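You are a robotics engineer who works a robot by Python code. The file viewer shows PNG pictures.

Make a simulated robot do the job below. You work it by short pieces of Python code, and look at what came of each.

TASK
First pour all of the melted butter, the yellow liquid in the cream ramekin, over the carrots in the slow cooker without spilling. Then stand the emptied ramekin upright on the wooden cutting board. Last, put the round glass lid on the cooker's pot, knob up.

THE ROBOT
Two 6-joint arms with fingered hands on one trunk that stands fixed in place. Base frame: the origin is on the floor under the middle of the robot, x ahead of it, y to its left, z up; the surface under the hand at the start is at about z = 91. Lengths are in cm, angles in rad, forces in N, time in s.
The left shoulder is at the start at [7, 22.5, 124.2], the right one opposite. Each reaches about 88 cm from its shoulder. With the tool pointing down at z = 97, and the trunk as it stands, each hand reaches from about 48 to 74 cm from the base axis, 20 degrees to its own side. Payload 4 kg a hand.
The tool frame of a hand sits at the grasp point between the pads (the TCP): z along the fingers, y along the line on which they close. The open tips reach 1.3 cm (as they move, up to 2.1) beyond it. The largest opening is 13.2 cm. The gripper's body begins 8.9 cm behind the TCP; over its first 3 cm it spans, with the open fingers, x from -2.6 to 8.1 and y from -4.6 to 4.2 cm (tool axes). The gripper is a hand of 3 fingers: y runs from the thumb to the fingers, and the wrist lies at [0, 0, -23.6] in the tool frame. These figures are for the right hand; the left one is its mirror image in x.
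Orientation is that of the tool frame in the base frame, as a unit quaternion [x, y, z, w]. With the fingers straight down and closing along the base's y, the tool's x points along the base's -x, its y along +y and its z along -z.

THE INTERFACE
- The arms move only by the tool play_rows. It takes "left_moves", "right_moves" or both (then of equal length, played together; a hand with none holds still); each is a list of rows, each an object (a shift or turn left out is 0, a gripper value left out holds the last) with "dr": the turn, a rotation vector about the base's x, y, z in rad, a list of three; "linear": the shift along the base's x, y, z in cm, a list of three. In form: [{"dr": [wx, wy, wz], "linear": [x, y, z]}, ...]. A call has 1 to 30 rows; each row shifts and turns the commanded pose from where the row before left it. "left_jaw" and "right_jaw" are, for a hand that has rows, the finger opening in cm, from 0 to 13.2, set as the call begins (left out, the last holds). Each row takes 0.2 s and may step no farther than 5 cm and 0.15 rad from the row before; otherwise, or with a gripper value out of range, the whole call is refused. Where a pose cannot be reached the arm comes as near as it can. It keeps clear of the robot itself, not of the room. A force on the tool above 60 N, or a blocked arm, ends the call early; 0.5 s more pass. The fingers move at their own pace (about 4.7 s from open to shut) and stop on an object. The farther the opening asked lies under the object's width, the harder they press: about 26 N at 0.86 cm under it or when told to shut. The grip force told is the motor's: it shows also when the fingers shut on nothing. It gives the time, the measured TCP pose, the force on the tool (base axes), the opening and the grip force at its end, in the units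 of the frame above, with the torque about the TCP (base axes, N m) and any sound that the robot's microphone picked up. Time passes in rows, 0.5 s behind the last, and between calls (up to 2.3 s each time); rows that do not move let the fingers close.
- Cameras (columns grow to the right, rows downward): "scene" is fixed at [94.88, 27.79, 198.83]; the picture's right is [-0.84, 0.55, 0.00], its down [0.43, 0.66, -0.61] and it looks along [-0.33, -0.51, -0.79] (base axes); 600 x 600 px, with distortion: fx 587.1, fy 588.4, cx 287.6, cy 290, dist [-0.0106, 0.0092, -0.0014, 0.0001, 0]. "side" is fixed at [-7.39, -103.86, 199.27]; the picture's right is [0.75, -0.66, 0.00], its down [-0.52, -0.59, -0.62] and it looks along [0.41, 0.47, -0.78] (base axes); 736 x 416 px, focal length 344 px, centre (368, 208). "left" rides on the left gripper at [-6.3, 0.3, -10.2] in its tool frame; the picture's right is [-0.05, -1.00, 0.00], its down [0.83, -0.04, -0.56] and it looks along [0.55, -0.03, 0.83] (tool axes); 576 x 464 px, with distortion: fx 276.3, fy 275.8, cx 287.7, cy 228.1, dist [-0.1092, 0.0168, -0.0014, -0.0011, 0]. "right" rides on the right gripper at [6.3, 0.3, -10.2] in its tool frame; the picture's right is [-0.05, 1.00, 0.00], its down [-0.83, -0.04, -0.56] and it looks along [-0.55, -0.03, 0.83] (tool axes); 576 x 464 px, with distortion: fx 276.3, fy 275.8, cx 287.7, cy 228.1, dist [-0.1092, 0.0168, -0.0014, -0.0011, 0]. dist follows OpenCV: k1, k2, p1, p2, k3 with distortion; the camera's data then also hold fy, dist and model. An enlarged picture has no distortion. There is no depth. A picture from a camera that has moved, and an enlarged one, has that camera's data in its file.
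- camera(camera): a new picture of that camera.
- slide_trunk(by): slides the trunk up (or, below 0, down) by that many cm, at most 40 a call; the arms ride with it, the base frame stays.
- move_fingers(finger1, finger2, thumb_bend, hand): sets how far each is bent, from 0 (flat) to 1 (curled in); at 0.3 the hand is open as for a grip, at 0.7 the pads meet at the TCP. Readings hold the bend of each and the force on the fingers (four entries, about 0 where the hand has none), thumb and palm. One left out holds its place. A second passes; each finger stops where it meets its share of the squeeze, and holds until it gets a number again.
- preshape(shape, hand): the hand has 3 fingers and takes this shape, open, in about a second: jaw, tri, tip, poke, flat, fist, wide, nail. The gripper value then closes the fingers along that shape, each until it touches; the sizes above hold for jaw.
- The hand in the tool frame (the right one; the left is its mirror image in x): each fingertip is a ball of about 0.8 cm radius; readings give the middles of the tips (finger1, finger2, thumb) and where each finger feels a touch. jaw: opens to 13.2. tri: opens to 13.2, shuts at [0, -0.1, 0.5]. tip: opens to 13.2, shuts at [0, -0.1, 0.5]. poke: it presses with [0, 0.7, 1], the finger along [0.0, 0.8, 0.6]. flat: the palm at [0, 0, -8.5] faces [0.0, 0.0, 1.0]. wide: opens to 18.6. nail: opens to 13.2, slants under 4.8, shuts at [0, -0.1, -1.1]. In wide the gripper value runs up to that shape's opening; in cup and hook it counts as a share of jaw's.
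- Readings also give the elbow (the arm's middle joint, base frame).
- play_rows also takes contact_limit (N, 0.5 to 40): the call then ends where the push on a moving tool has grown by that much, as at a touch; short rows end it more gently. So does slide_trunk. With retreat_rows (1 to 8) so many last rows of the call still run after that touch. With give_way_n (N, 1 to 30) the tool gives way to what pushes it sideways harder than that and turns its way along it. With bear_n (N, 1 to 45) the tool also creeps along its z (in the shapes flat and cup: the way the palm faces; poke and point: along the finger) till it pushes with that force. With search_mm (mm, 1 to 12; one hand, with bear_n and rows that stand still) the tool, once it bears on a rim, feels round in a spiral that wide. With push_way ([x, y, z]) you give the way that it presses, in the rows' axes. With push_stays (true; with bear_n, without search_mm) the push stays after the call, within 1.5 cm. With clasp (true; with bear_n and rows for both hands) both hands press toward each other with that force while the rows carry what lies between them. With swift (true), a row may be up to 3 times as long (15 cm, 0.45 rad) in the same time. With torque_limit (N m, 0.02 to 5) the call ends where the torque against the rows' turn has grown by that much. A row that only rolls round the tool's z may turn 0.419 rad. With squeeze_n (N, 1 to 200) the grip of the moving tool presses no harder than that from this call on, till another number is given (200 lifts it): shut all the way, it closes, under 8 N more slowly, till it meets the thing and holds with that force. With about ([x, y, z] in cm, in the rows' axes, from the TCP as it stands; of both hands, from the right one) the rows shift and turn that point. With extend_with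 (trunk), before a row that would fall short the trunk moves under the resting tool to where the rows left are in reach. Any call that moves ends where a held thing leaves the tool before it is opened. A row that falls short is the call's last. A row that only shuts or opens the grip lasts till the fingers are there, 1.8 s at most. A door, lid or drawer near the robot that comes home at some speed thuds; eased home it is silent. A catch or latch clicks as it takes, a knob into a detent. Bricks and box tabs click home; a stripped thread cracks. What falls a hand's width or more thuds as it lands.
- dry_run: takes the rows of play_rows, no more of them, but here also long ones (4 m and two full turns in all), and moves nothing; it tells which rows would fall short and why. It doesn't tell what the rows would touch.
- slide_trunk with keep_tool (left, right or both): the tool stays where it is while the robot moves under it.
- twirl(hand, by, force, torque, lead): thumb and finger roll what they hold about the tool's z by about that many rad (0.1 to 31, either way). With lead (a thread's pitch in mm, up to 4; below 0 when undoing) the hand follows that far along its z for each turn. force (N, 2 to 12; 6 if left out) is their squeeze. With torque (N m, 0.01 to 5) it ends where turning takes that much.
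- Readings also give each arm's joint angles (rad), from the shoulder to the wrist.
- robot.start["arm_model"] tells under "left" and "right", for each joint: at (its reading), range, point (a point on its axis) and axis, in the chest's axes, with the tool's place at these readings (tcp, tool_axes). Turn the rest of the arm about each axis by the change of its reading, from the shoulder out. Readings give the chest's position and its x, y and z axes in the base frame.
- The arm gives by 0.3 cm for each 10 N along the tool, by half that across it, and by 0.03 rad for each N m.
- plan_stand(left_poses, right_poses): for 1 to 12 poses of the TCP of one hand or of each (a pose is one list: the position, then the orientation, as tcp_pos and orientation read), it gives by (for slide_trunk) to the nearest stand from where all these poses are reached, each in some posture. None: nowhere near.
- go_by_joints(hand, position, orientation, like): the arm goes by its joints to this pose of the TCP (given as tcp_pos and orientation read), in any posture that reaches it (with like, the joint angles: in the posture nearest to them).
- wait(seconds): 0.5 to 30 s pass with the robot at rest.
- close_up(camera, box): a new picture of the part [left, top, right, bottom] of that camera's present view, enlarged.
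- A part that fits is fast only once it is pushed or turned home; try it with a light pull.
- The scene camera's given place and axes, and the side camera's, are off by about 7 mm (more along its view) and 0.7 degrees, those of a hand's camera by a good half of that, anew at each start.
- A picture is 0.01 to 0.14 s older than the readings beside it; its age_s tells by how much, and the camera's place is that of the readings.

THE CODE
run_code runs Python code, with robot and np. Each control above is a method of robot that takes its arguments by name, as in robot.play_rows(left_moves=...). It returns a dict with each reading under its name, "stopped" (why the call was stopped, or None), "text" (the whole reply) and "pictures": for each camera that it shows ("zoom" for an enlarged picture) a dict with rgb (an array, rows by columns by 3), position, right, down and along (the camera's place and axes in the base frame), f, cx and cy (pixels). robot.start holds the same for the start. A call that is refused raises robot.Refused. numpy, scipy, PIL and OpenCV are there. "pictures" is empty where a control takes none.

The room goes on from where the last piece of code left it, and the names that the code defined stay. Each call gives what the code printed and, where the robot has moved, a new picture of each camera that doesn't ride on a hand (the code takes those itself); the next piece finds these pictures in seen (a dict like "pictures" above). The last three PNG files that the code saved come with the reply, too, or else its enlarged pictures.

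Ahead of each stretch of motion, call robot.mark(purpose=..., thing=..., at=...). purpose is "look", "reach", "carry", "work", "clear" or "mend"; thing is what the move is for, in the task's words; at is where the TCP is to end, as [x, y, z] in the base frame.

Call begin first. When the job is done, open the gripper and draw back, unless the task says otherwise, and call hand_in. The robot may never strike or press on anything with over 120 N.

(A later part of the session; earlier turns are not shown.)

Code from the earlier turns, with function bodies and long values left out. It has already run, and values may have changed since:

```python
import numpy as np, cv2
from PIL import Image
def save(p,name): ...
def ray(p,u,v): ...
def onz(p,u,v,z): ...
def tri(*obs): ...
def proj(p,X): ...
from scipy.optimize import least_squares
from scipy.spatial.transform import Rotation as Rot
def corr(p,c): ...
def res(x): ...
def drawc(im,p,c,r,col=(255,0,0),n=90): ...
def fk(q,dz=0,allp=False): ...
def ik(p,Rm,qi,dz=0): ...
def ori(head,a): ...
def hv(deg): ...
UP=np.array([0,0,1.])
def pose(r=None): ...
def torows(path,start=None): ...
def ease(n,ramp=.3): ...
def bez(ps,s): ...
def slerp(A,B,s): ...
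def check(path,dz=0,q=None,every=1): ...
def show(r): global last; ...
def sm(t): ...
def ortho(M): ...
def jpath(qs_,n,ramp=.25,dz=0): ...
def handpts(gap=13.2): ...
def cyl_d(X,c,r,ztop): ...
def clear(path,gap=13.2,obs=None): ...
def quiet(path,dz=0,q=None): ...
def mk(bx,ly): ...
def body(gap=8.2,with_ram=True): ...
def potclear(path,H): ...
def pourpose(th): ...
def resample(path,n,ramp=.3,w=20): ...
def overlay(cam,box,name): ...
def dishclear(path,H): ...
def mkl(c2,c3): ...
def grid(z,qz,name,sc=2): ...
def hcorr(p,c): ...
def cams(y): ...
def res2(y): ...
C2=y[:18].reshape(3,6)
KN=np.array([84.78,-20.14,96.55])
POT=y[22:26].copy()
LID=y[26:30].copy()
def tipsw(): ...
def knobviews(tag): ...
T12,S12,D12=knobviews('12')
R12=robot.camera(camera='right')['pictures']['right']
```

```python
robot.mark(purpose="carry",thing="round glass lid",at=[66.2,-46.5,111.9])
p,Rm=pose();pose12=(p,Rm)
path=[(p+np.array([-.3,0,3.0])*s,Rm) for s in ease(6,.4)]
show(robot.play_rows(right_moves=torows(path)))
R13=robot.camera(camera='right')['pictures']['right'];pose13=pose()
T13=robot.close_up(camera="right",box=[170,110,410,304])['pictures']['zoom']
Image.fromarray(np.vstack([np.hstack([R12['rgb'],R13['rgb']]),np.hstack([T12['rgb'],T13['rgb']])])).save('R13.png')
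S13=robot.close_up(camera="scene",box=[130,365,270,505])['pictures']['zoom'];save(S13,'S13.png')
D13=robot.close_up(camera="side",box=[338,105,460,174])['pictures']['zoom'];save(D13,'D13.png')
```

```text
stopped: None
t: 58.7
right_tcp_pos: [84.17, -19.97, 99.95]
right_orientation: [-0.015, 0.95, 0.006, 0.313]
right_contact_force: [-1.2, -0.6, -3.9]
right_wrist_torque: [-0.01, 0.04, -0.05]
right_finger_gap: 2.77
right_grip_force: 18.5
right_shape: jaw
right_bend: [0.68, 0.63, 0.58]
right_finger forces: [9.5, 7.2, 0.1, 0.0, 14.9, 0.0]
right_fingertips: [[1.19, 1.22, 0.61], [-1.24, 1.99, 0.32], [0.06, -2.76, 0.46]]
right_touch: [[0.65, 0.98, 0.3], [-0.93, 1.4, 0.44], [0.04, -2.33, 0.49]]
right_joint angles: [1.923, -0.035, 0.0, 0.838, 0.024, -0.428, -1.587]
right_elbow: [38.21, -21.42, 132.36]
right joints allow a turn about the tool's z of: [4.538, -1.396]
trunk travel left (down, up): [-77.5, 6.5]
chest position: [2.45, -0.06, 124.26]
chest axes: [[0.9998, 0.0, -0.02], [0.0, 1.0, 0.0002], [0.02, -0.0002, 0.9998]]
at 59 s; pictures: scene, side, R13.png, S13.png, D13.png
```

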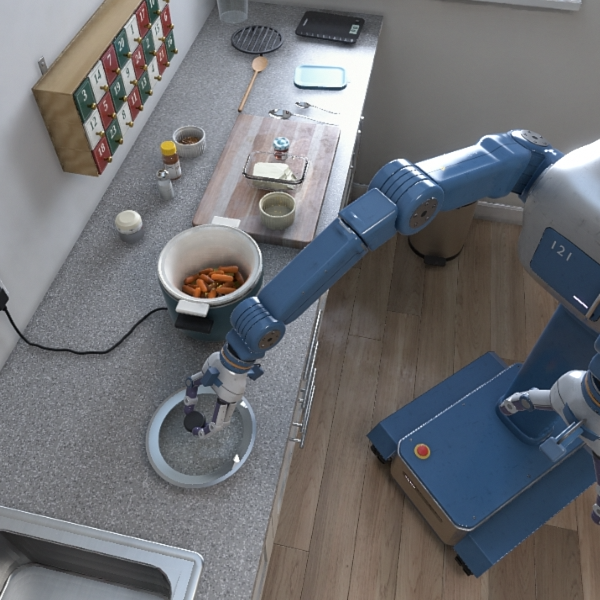

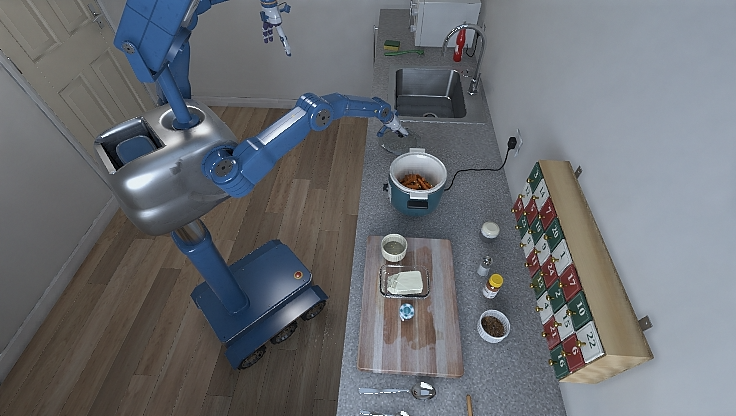

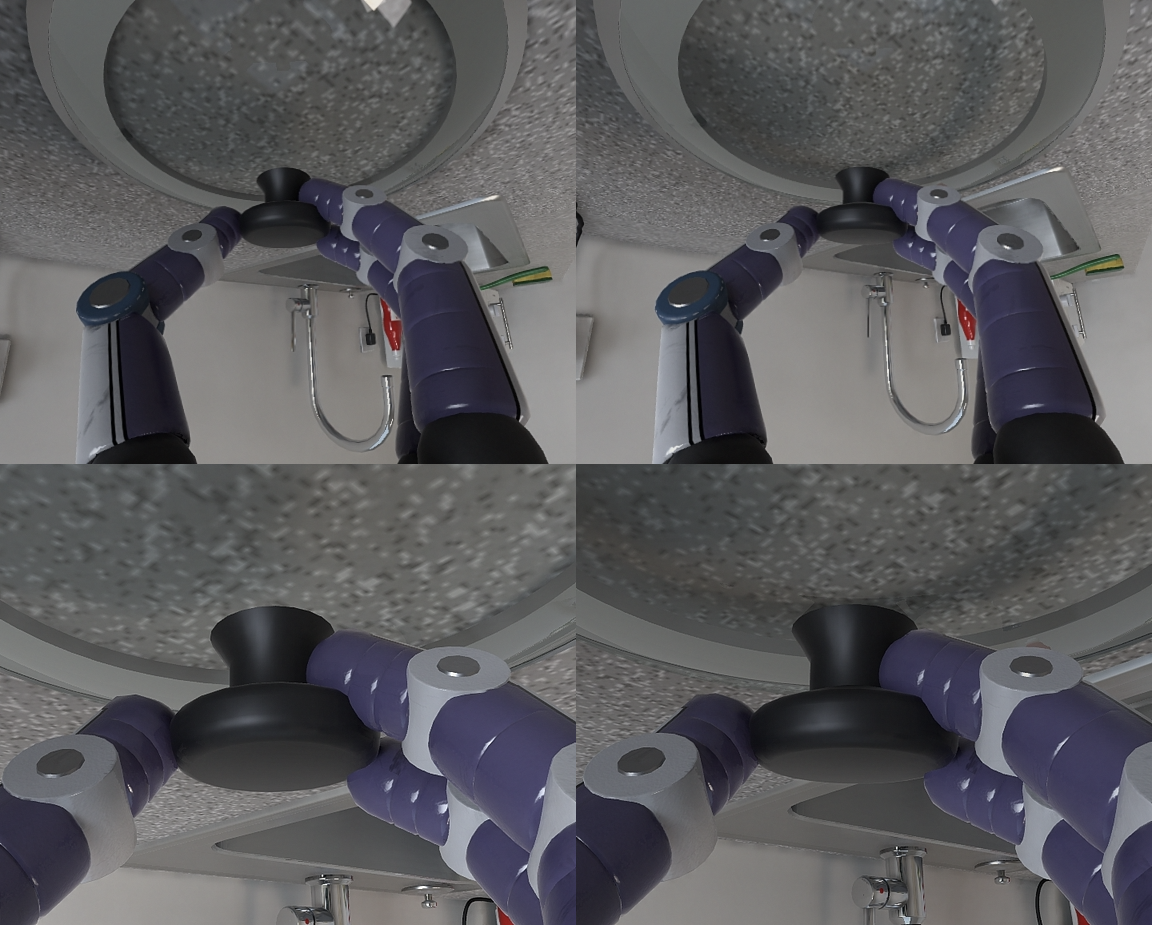

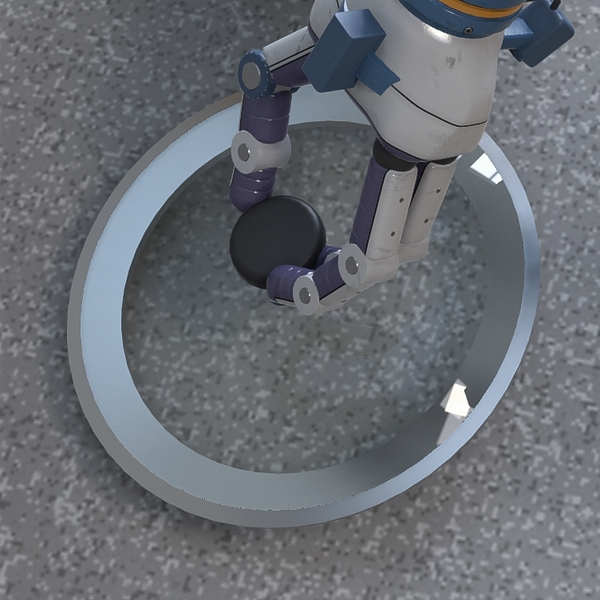

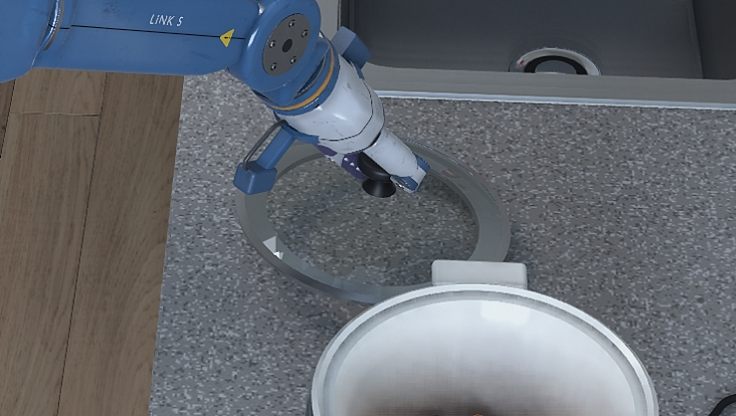

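```python
R14=robot.camera(camera='right')['pictures']['right']
print('diff',np.abs(cv2.GaussianBlur(R14['rgb'],(5,5),0).astype(float)-cv2.GaussianBlur(R13['rgb'],(5,5),0))[160:260,230:340].max())
HK=4.78
def fitlid(rimobs,knobobs,c0):
    def f(v):
        n=np.array([v[3],v[4],1]);n/=np.linalg.norm(n);r=[]
        for pz,u,w in rimobs:
            o,dv=ray(pz,u,w);X=o+dv*((v[:3]-o)@n)/(dv@n);r.append((np.linalg.norm(X-v[:3])-LID[3])*min(1,abs(dv@n)*1.4))
        for pz,u,w in knobobs:
            o,dv=ray(pz,u,w);r+=list(np.cross(dv,v[:3]+HK*n-o))
        return r
    s=least_squares(f,np.r_[c0,0,0]);n=np.r_[s.x[3:],1];print('res',np.round(s.fun,2));return s.x[:3],n/np.linalg.norm(n)
a=corr(S13,C2[0]);b=corr(D13,C2[1]);c=hcorr(R13,C2[2]);t=hcorr(T13,C2[2])
cL,nL=fitlid([(a,68,330),(a,275,527),(a,541,265),(a,230,95),(b,234,208),(b,511,232),(b,330,298),(c,23,5),(c,526,5)],[(a,278,242),(t,279,272)],[84,-20,95])
print(cL,nL,np.degrees(np.arccos(nL[2])))
p,Rm=pose();cL_t=Rm.T@(cL-p);nL_t=Rm.T@nL;print(cL_t,nL_t)
def ring(cc,n,r,m=72):
    u=np.cross(n,[0,1,0]);u/=np.linalg.norm(u);w=np.cross(n,u);aa=np.linspace(0,2*np.pi,m,endpoint=False)
    return cc+r*(np.cos(aa)[:,None]*u+np.sin(aa)[:,None]*w)
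def dots(pz,Xs,name,sc=1):
    im=cv2.resize(pz['rgb'],None,fx=sc,fy=sc,interpolation=cv2.INTER_CUBIC)
    for X,col in zip(Xs,[(255,0,0),(0,255,0),(255,255,0)]):
        for u,v in proj(pz,X):
            if abs(u)<3000 and abs(v)<3000: cv2.circle(im,(int(round(u*sc)),int(round(v*sc))),1,col,-1)
    Image.fromarray(im).save(name)
dots(hcorr(R14,C2[2]),[ring(cL,nL,LID[3])],'o1.png',2);dots(b,[ring(cL,nL,LID[3])],'o2.png')
```

```text
diff 5.0
res [-0.03 -0.06  0.04 -0.04  0.21 -0.11 -0.03 -0.04 -0.3   0.13  0.03 -0.03 -0.03  0.04 -0.07]
[ 84.06  -20.189  94.806] [ 0.085 -0.025  0.996] 5.108431124053862
[ 3.152 -0.226  4.067] [-0.66  -0.026 -0.751]
at 59 s; pictures: o1.png, o2.png
```

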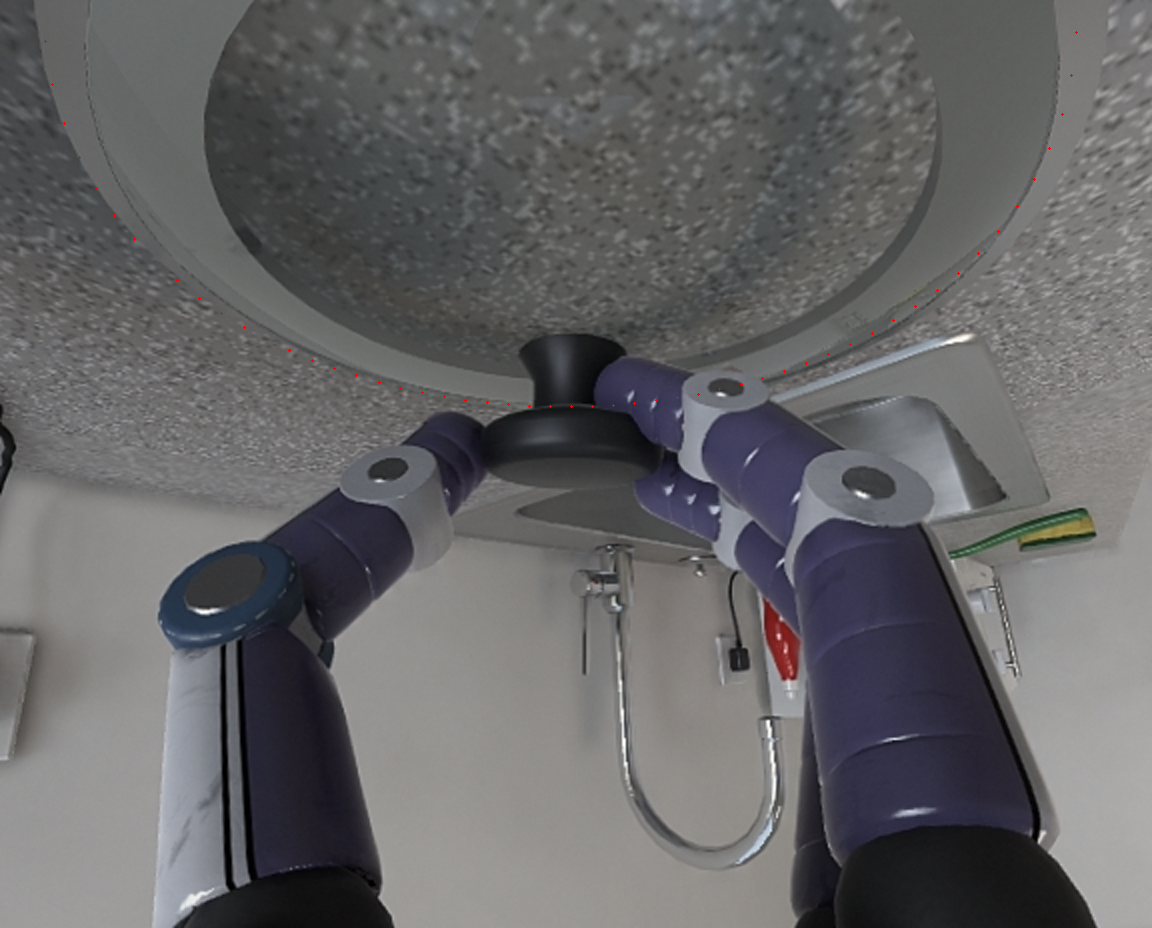

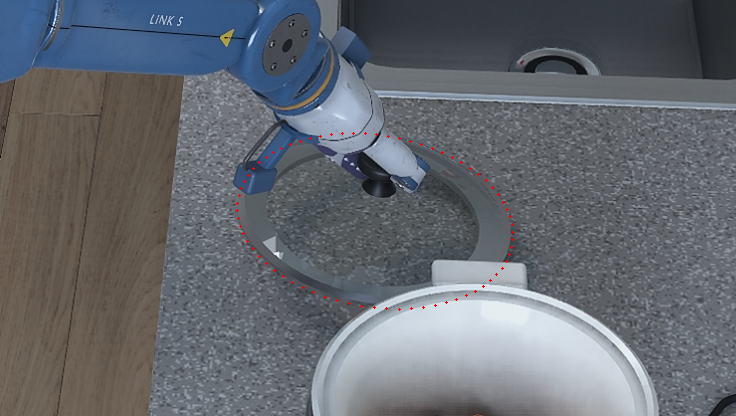

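```python
def level(n): 
    ax=np.cross(n,UP);return Rot.from_rotvec(ax/np.linalg.norm(ax)*np.arccos(n[2])).as_matrix()
p,Rm=pose()
LB=np.array([list(X)+[0] for X in np.vstack([ring(cL_t,nL_t,10.6,36),ring(cL_t-.95*nL_t,nL_t,9.3,36),ring(cL_t-.95*nL_t,nL_t,5,18)])])
def mkc(yaw):
    Rh=Rot.from_rotvec([0,0,np.radians(yaw)]).as_matrix()@level(nL)@Rm
    Hh=np.array([POT[0],POT[1],109.7])-Rh@cL_t
    return resample([(bez([p,p+[-1,-1,15],p+[-6,-9,21],Hh+[2,3,3],Hh],s),slerp(Rm,Rh,sm(s))) for s in np.linspace(0,1,150)],24,.3),Hh,Rh
for yaw in(-10,-24):
    path,Hh,Rh=mkc(yaw);check(path+[(Hh-1.5*UP,Rh),(Hh-3*UP,Rh)],every=3);print(potclear(path,LB))
    print(robot.dry_run(right_moves=torows(path+[(Hh-3.5*UP,Rh)]))['text'])
```

```text
max step 2.25747394057093 0.015039820384189759
0 [ 84.2 -20.  100.2] [ 1.93 -0.04  0.84  0.02 -0.43 -1.58] 0.0 dq 0.01
3 [ 83.8 -20.4 103.6] [ 2.01 -0.03  0.89  0.03 -0.46 -1.59] 0.0 dq 0.04
6 [ 82.5 -22.2 109.4] [ 2.16 -0.    1.    0.02 -0.5  -1.6 ] 0.0 dq 0.05
9 [ 80.  -26.  114.3] [ 2.32  0.06  1.16 -0.04 -0.49 -1.59] 0.0 dq 0.06
12 [ 76.5 -31.1 117. ] [ 2.47  0.18  1.33 -0.19 -0.44 -1.54] 0.0 dq 0.06
15 [ 72.7 -36.6 117.7] [ 2.59  0.33  1.49 -0.47 -0.39 -1.4 ] 0.0 dq 0.11
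18 [ 69.1 -42.  116.9] [ 2.7   0.53  1.61 -0.85 -0.38 -1.18] 0.0 dq 0.13
21 [ 66.6 -45.6 115.4] [ 2.76  0.69  1.67 -1.13 -0.42 -1.05] 0.0 dq 0.07
24 [ 66.1 -46.3 113.3] [ 2.74  0.74  1.69 -1.25 -0.4  -0.97] 0.0 dq 0.07
25 [ 66.1 -46.3 111.8] [ 2.71  0.74  1.7  -1.31 -0.37 -0.91] 0.0 dq 0.07
[13.9 13.3 12.3 11.   9.4  7.6  5.8  4.1  2.8  2.6  2.7  3.3  3.8  4.2  4.4  4.5  4.4  4.1  3.7  3.3  2.8  2.4  2.1  2. ]
every row is in reach
right fingertips at the last pose, as now bent (base frame): [[65.8, -45.2, 109.9], [67.6, -44.5, 111.7], [66.0, -49.2, 111.0]]
max step 2.2606793126154887 0.03244040507104052
0 [ 84.2 -20.  100.2] [ 1.93 -0.04  0.84  0.02 -0.43 -1.58] 0.0 dq 0.01
3 [ 83.8 -20.4 103.7] [ 2.01 -0.03  0.89  0.02 -0.46 -1.58] 0.0 dq 0.04
6 [ 82.5 -22.3 109.5] [ 2.16 -0.01  1.   -0.02 -0.5  -1.54] 0.0 dq 0.05
9 [ 79.9 -26.1 114.4] [ 2.32  0.04  1.16 -0.13 -0.49 -1.44] 0.0 dq 0.06
12 [ 76.5 -31.1 117. ] [ 2.47  0.13  1.33 -0.35 -0.46 -1.26] 0.0 dq 0.08
15 [ 72.8 -36.6 117.7] [ 2.58  0.26  1.49 -0.67 -0.43 -1.  ] 0.0 dq 0.12
18 [ 69.2 -41.9 116.9] [ 2.67  0.42  1.61 -1.06 -0.44 -0.71] 0.0 dq 0.13
21 [ 66.7 -45.5 115.4] [ 2.71  0.56  1.69 -1.33 -0.48 -0.55] 0.0 dq 0.07
24 [ 66.2 -46.2 113.3] [ 2.69  0.6   1.71 -1.45 -0.47 -0.46] 0.0 dq 0.07
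25 [ 66.2 -46.2 111.8] [ 2.67  0.61  1.72 -1.52 -0.45 -0.39] 0.0 dq 0.07
[13.8 13.3 12.3 10.9  9.3  7.5  5.7  3.9  2.7  2.5  2.8  3.4  3.8  4.1  4.4  4.5  4.4  4.1  3.8  3.3  2.8  2.4  2.1  2. ]
every row is in reach
right fingertips at the last pose, as now bent (base frame): [[66.3, -45.1, 110.0], [68.1, -44.9, 111.7], [65.5, -49.0, 111.0]]
at 59 s; pictures: scene, side
```

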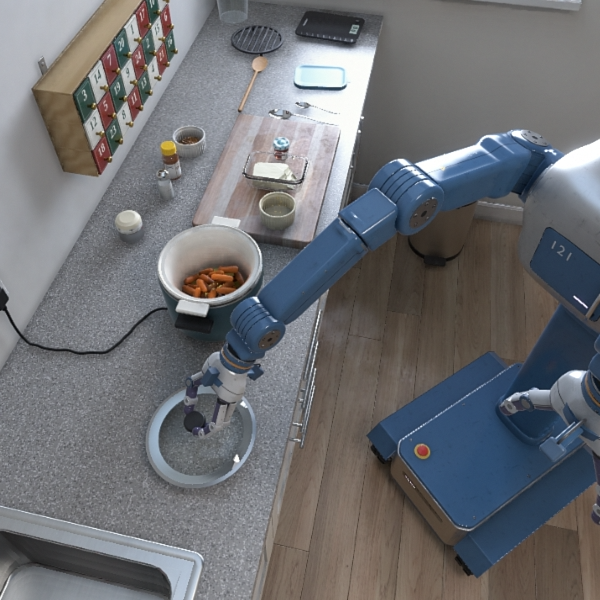

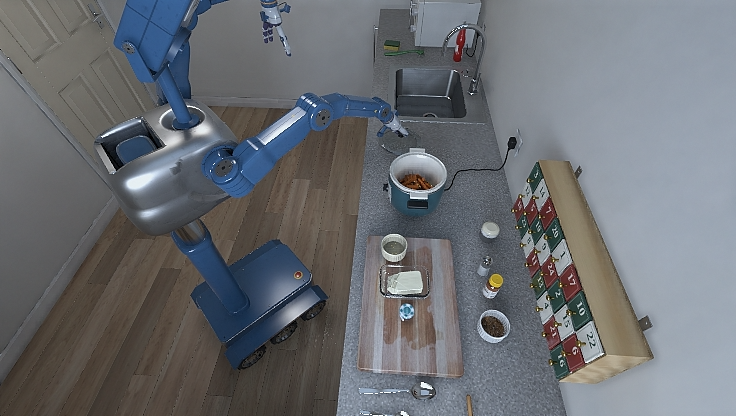

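```python
Rh=Rot.from_rotvec([0,0,np.radians(-10)]).as_matrix()@level(nL)@Rm
Hh=np.array([POT[0],POT[1],110.0])-Rh@cL_t
path=resample([(bez([p,p+[-1,0,16],p+[-4,-6,22],Hh+[2,3,3],Hh],s),slerp(Rm,Rh,sm(s))) for s in np.linspace(0,1,150)],25,.3)
print(potclear(path,LB))
show(robot.play_rows(right_moves=torows(path)))
```

```text
[13.9 13.4 12.5 11.3  9.9  8.3  6.8  5.4  4.4  3.9  3.8  4.2  4.6  4.9  5.1  5.1  5.   4.7  4.4  4.   3.5  3.   2.7  2.4  2.3]
stopped: None
t: 64.5
right_tcp_pos: [65.92, -46.4, 114.93]
right_orientation: [0.059, 0.934, -0.035, 0.35]
right_contact_force: [0.7, 0.2, -4.4]
right_wrist_torque: [0.01, 0.01, -0.04]
right_finger_gap: 2.8
right_grip_force: 18.0
right_shape: jaw
right_bend: [0.68, 0.63, 0.58]
right_finger forces: [10.0, 7.6, 0.0, 0.0, 15.2, 0.1]
right_fingertips: [[1.21, 1.16, 0.64], [-1.24, 1.99, 0.32], [0.06, -2.76, 0.46]]
right_touch: [[0.68, 0.97, 0.28], [-0.95, 1.44, 0.51], [0.12, -2.17, 0.5]]
right_joint angles: [2.773, 0.73, 0.0, 1.674, -1.143, -0.431, -1.077]
right_elbow: [18.51, -44.19, 145.54]
right joints allow a turn about the tool's z of: [4.189, -1.745]
trunk travel left (down, up): [-77.5, 6.5]
chest position: [2.42, -0.1, 124.26]
chest axes: [[0.9998, 0.0, -0.0197], [0.0, 1.0, 0.0005], [0.0197, -0.0005, 0.9998]]
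at 65 s; pictures: scene, side
```

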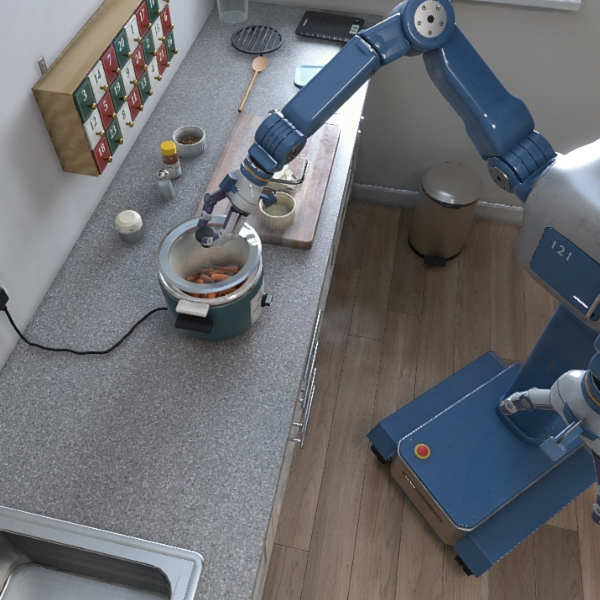

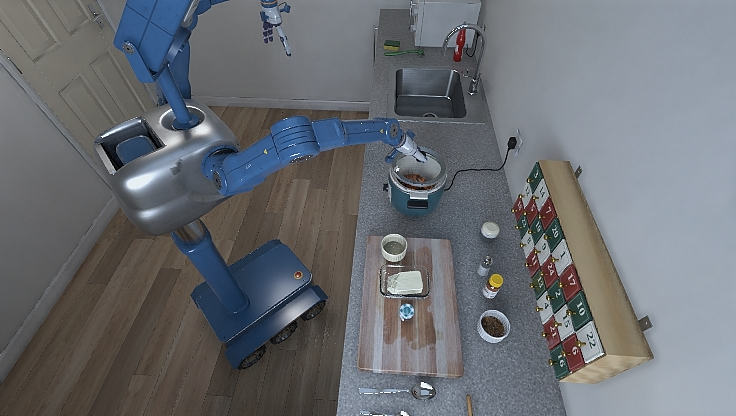

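```python
R15=robot.camera(camera='right')['pictures']['right']
T15=robot.close_up(camera="right",box=[170,110,410,304])['pictures']['zoom']
Image.fromarray(np.vstack([np.hstack([R13['rgb'],R15['rgb']]),np.hstack([T13['rgb'],T15['rgb']])])).save('R15.png')
S15=corr(robot.close_up(camera="scene",box=[140,190,280,330])['pictures']['zoom'],C2[0])
D15=corr(robot.close_up(camera="side",box=[356,130,478,199])['pictures']['zoom'],C2[1])
p,Rm=pose();cc=p+Rm@cL_t;nn=Rm@nL_t;print(cc,nn)
dots(S15,[ring(cc,nn,LID[3]),ring(POT[:3],UP,POT[3])],'S15.png',2);dots(D15,[ring(cc,nn,LID[3]),ring(POT[:3],UP,POT[3])],'D15.png',2)
```

```text
[ 66.176 -46.787 109.801] [ 0.002 -0.002  1.   ]
at 65 s; pictures: R15.png, S15.png, D15.png
```

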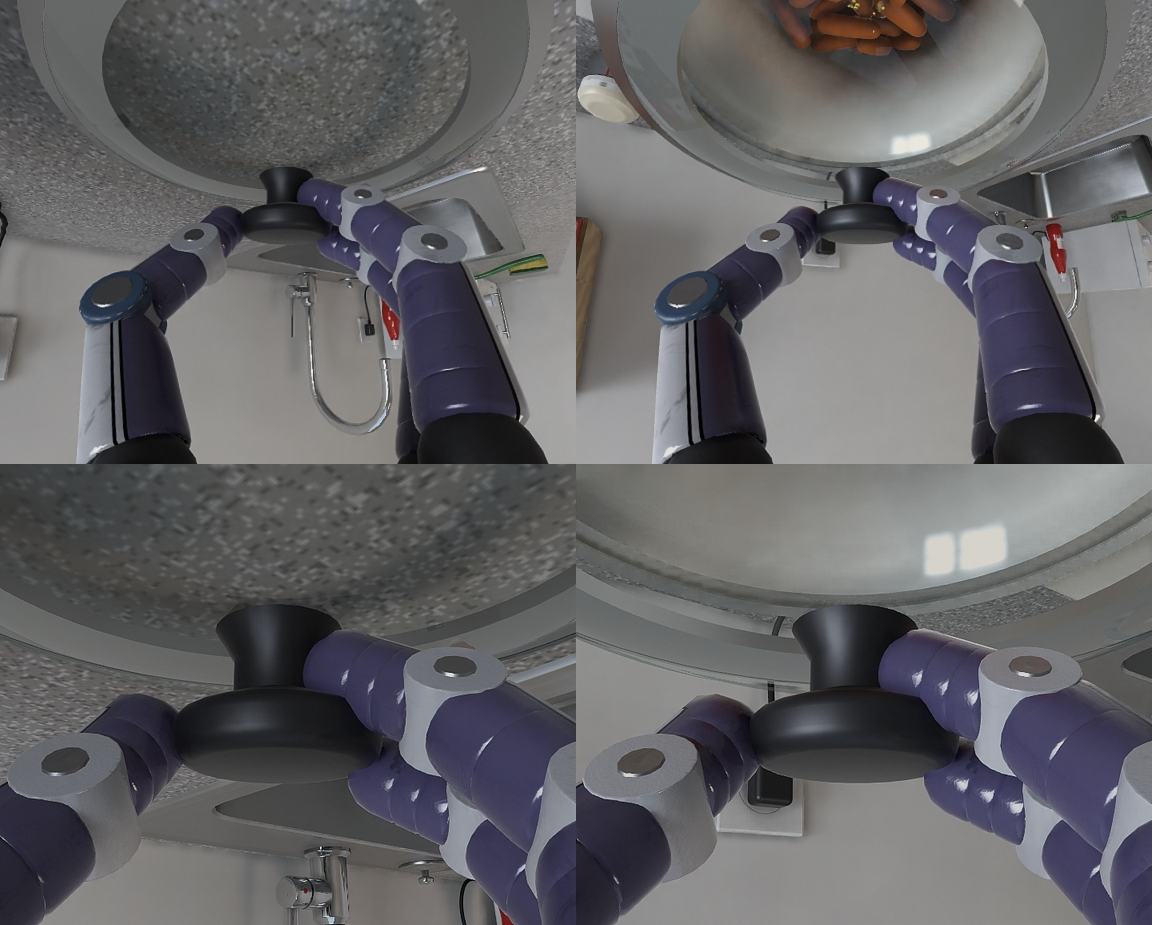

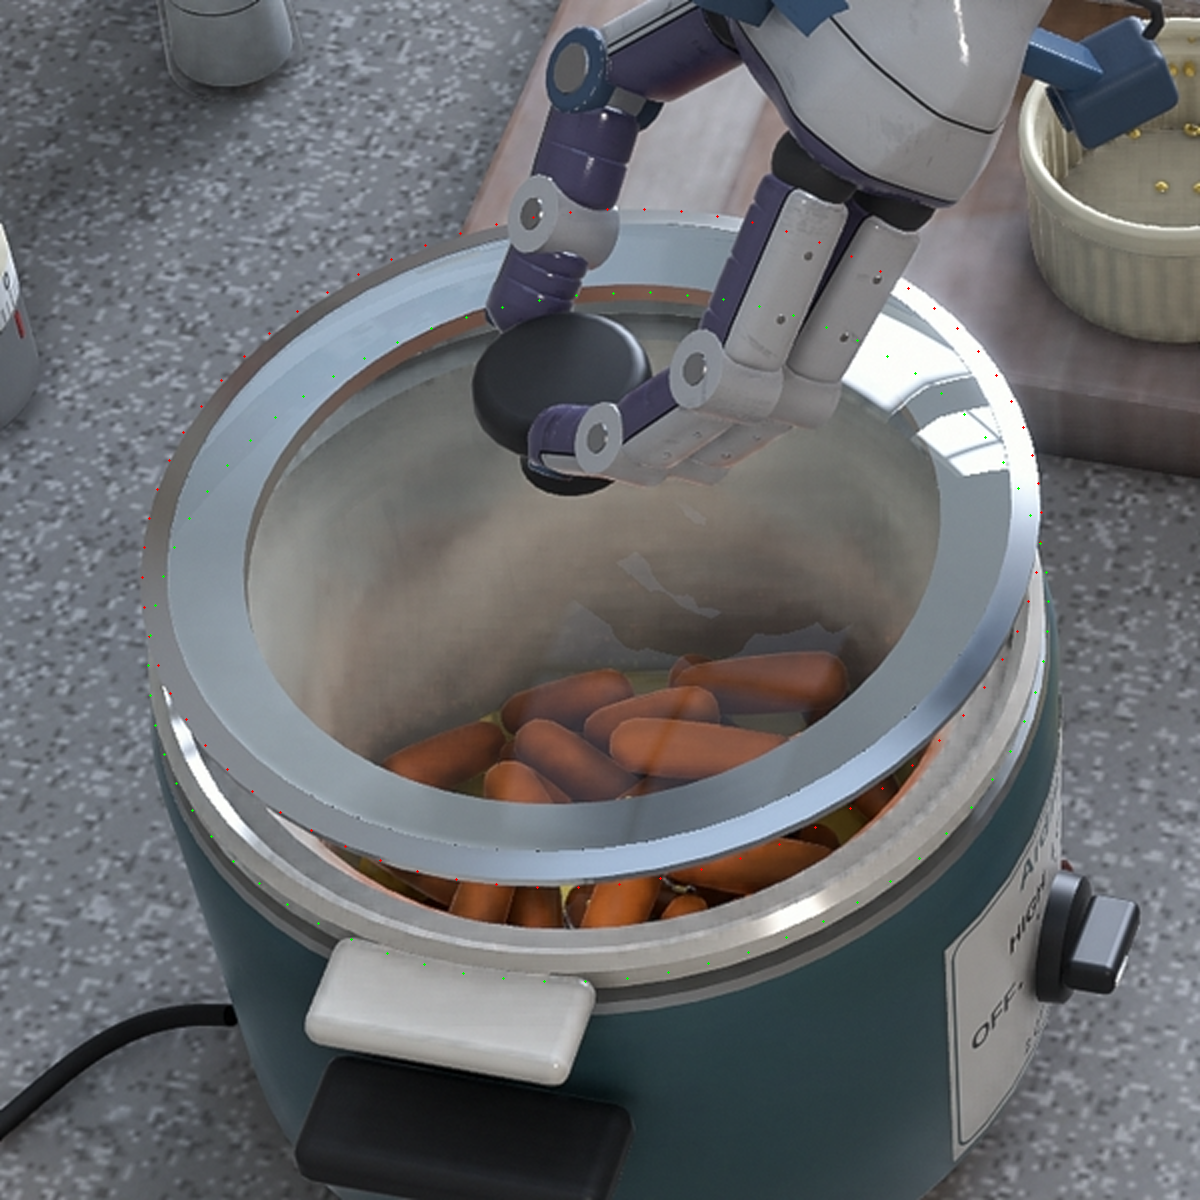

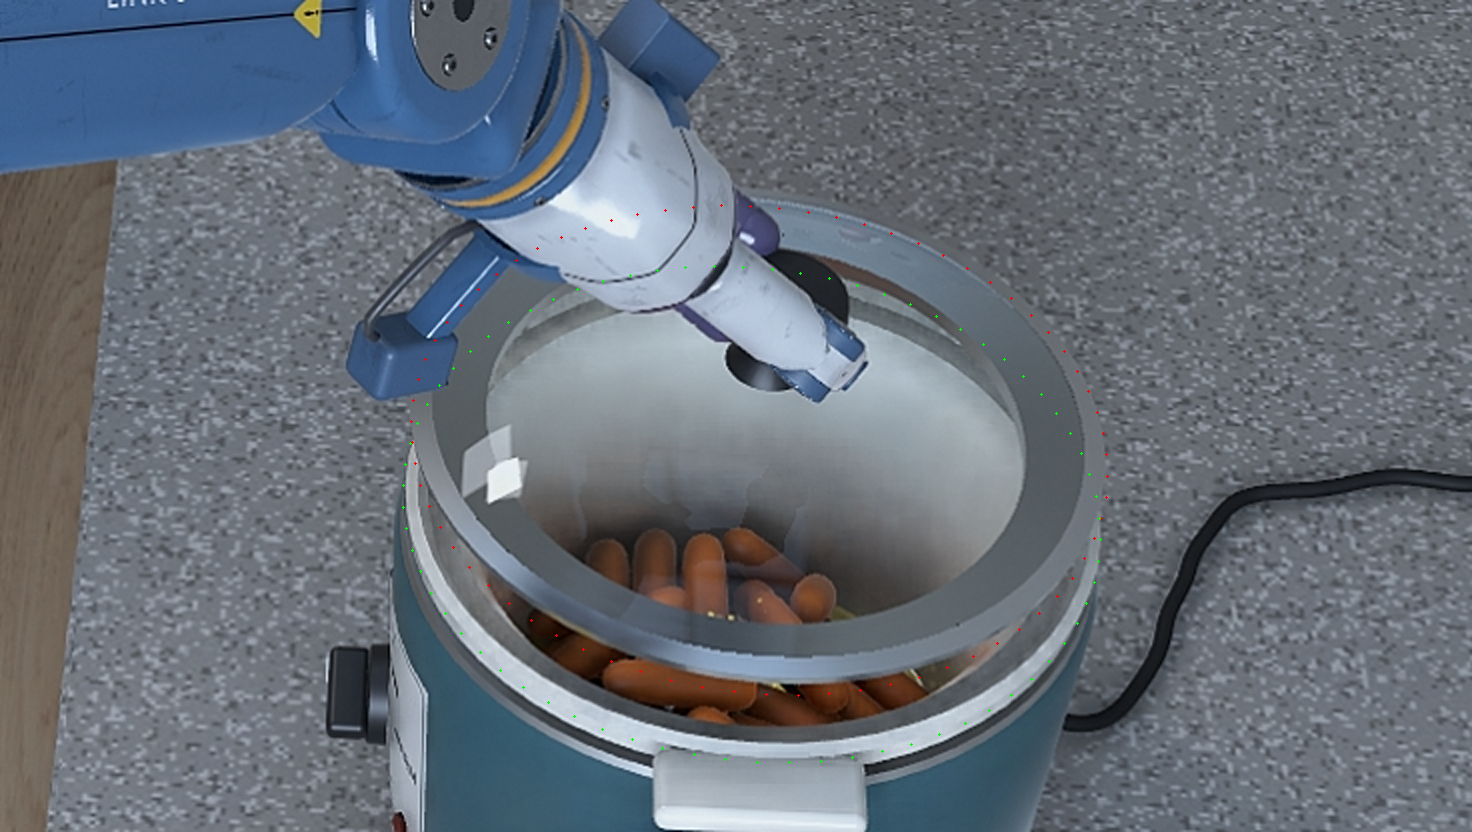

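```python
ro=[(S15,u/2,v/2) for u,v in[(143,575),(570,885),(1041,500),(620,208),(300,305),(880,800),(280,808)]]+[(D15,u/2,v/2) for u,v in[(411,420),(1104,462),(790,682),(770,198),(560,622),(1010,622),(1000,285)]]
cL,nL=fitlid(ro,[(S15,281,193),(hcorr(T15,C2[2]),279,272)],cc);print(cL,nL,np.degrees(np.arccos(nL[2])))
c2_,n2_=fitlid(ro,[(S15,281,193)],cc);print(c2_,n2_)
dots(D15,[ring(cL,nL,LID[3],200),ring(POT[:3],UP,POT[3],200)],'D15.png',2)
dots(hcorr(R15,C2[2]),[ring(cL,nL,LID[3],200),ring(POT[:3],UP,POT[3],200)],'R15.png',2)
```

```text
res [-0.03 -0.1  -0.03 -0.09  0.07  0.23 -0.12 -0.08 -0.02  0.04  0.01 -0.08  0.02 -0.08  0.17  0.04 -0.1  -0.03 -0.01 -0.1 ]
[ 66.24  -46.567 110.089] [ 0.011 -0.002  1.   ] 0.6421469978962927
res [-0.03 -0.08 -0.02 -0.09  0.07  0.25 -0.11 -0.07 -0.03  0.02  0.01 -0.08  0.   -0.07  0.15  0.04 -0.09]
[ 66.238 -46.58  110.09 ] [ 0.012 -0.003  1.   ]
at 65 s; pictures: D15.png, R15.png
```

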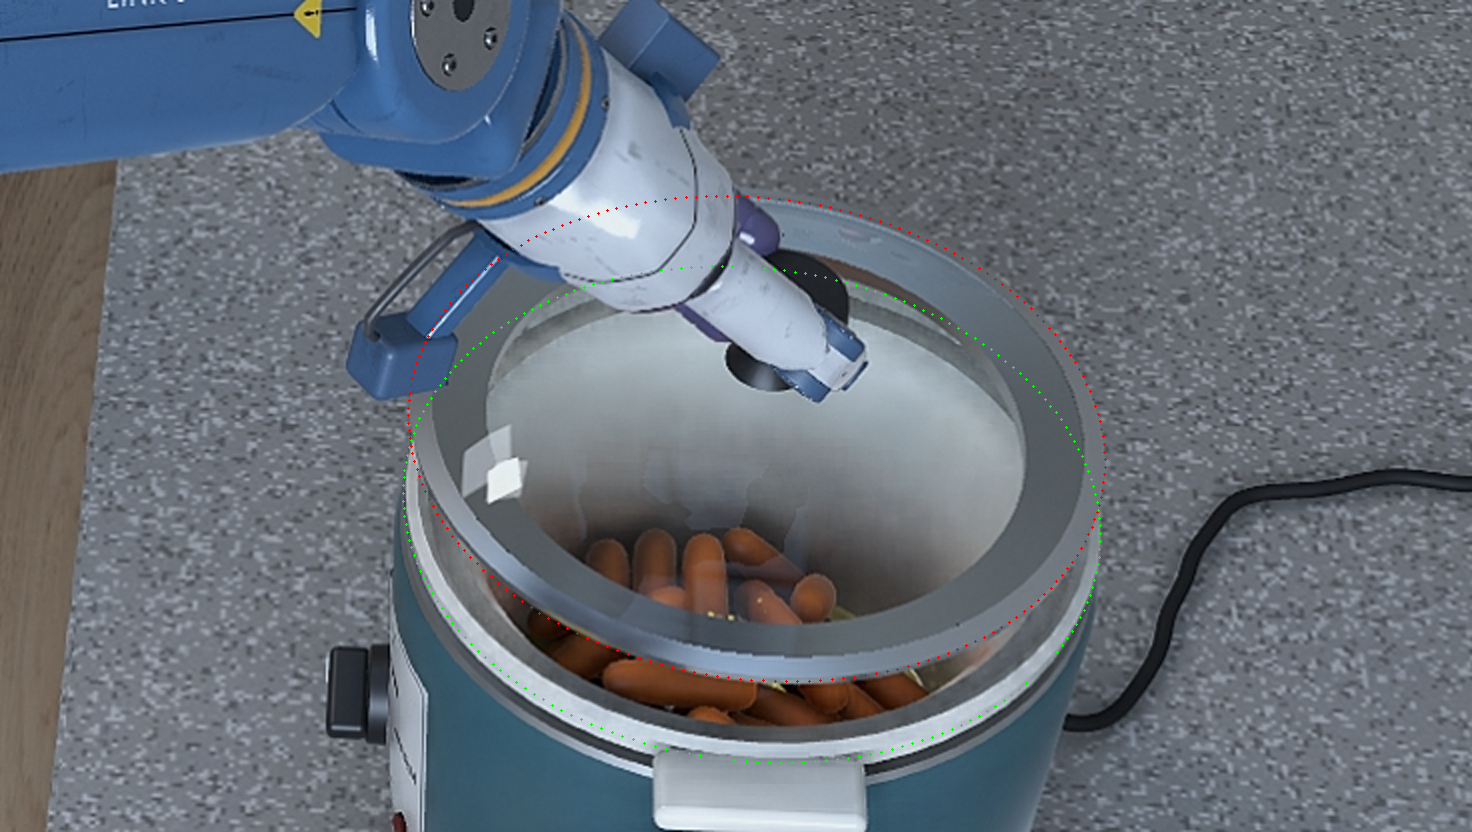

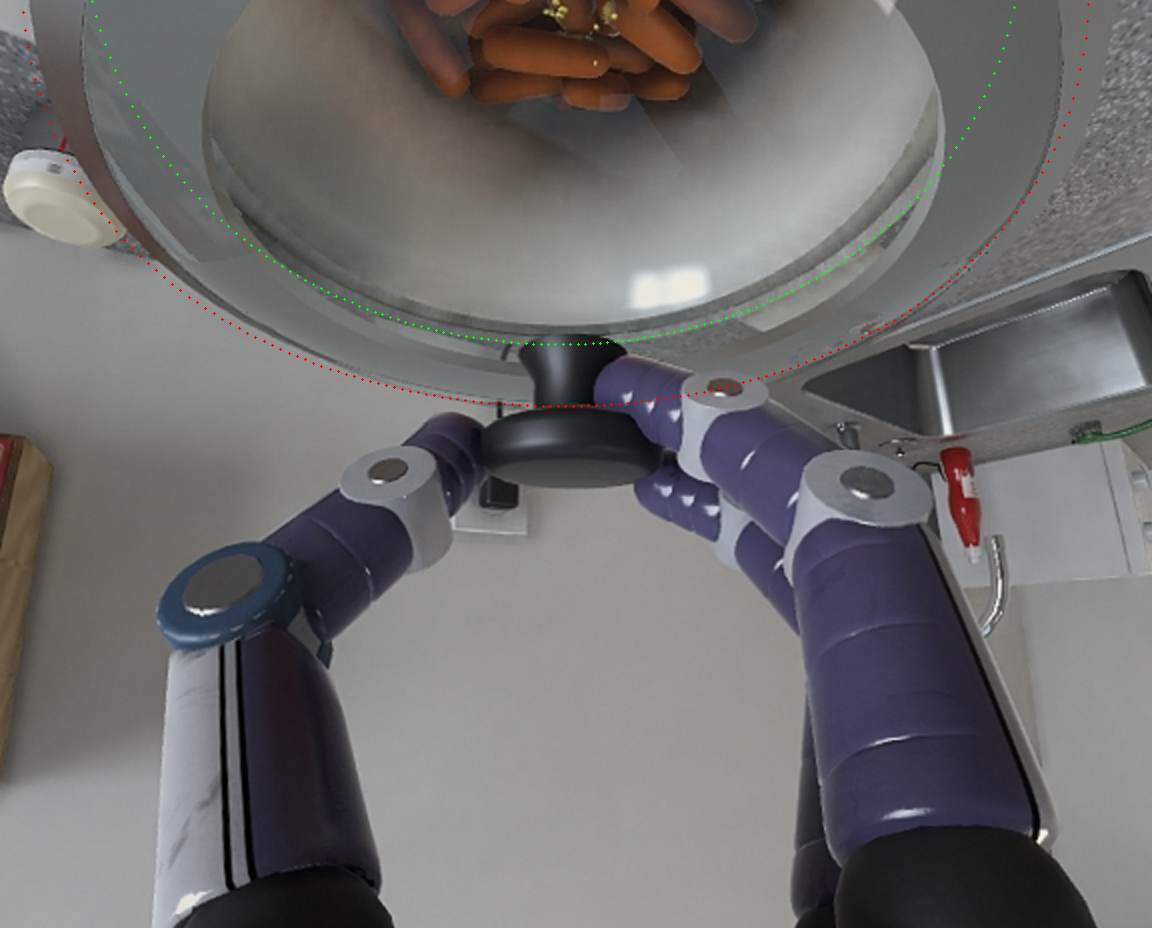

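```python
p,Rm=pose();cL_t=Rm.T@(cL-p);nL_t=Rm.T@nL
Rh=level(nL)@Rm
H2=np.array([POT[0],POT[1]-.03,108.3])-Rh@cL_t
path=[(p+(H2-p)*s,slerp(Rm,Rh,s)) for s in(.2,.47,.75,1)]+[(H2-UP*dz,Rh) for dz in np.cumsum([.3,.25]+[.18]*10)]
robot.mark(purpose="carry",thing="round glass lid onto the cooker's pot",at=[float(v) for v in H2-1.3*UP])
show(robot.play_rows(right_moves=torows(path),contact_limit=6))
def lidviews(tag):
    S=corr(robot.close_up(camera="scene",box=[140,190,280,330])['pictures']['zoom'],C2[0])
    D=corr(robot.close_up(camera="side",box=[356,135,478,204])['pictures']['zoom'],C2[1])
    dots(S,[],'S'+tag+'.png',2);dots(D,[],'D'+tag+'.png',2);Rr=robot.camera(camera='right')['pictures']['right'];dots(Rr,[],'R'+tag+'.png',2)
    return S,D,Rr
p,Rm=pose();print(p+Rm@cL_t,Rm@nL_t)
S16,D16,R16=lidviews('16')
```

```text
stopped: stopped in row 13 (right hand): the force on the tool changed by as much as was asked; the commanded pose now lies on the row's line, as far along as the tool got
t: 67.6
right_tcp_pos: [66.26, -46.54, 112.06]
right_orientation: [0.056, 0.931, -0.036, 0.358]
right_contact_force: [1.1, -0.3, -1.2]
right_wrist_torque: [-0.08, 0.07, 0.02]
right_finger_gap: 2.85
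right_grip_force: 18.3
right_shape: jaw
right_bend: [0.68, 0.63, 0.58]
right_finger forces: [10.7, 9.0, 0.0, 0.1, 16.2, 0.0]
right_fingertips: [[1.21, 1.16, 0.64], [-1.24, 1.99, 0.32], [-0.01, -2.8, 0.32]]
right_touch: [[0.67, 1.06, 0.32], [-0.95, 1.61, 0.55], [0.11, -2.17, 0.41]]
right_joint angles: [2.719, 0.756, 0.0, 1.696, -1.316, -0.363, -0.93]
right_elbow: [19.43, -44.48, 144.41]
right joints allow a turn about the tool's z of: [4.014, -1.92]
trunk travel left (down, up): [-77.5, 6.5]
chest position: [2.41, -0.06, 124.25]
chest axes: [[0.9998, 0.0, -0.0196], [0.0, 1.0, 0.0002], [0.0196, -0.0002, 0.9998]]
stopped in row 13 (right hand): the force on the tool changed by as much as was asked; the commanded pose now lies on the row's line, as far along as the tool got
[ 66.661 -46.73  107.226] [-0.006  0.004  1.   ]
at 68 s; pictures: scene, side, S16.png, D16.png, R16.png
```

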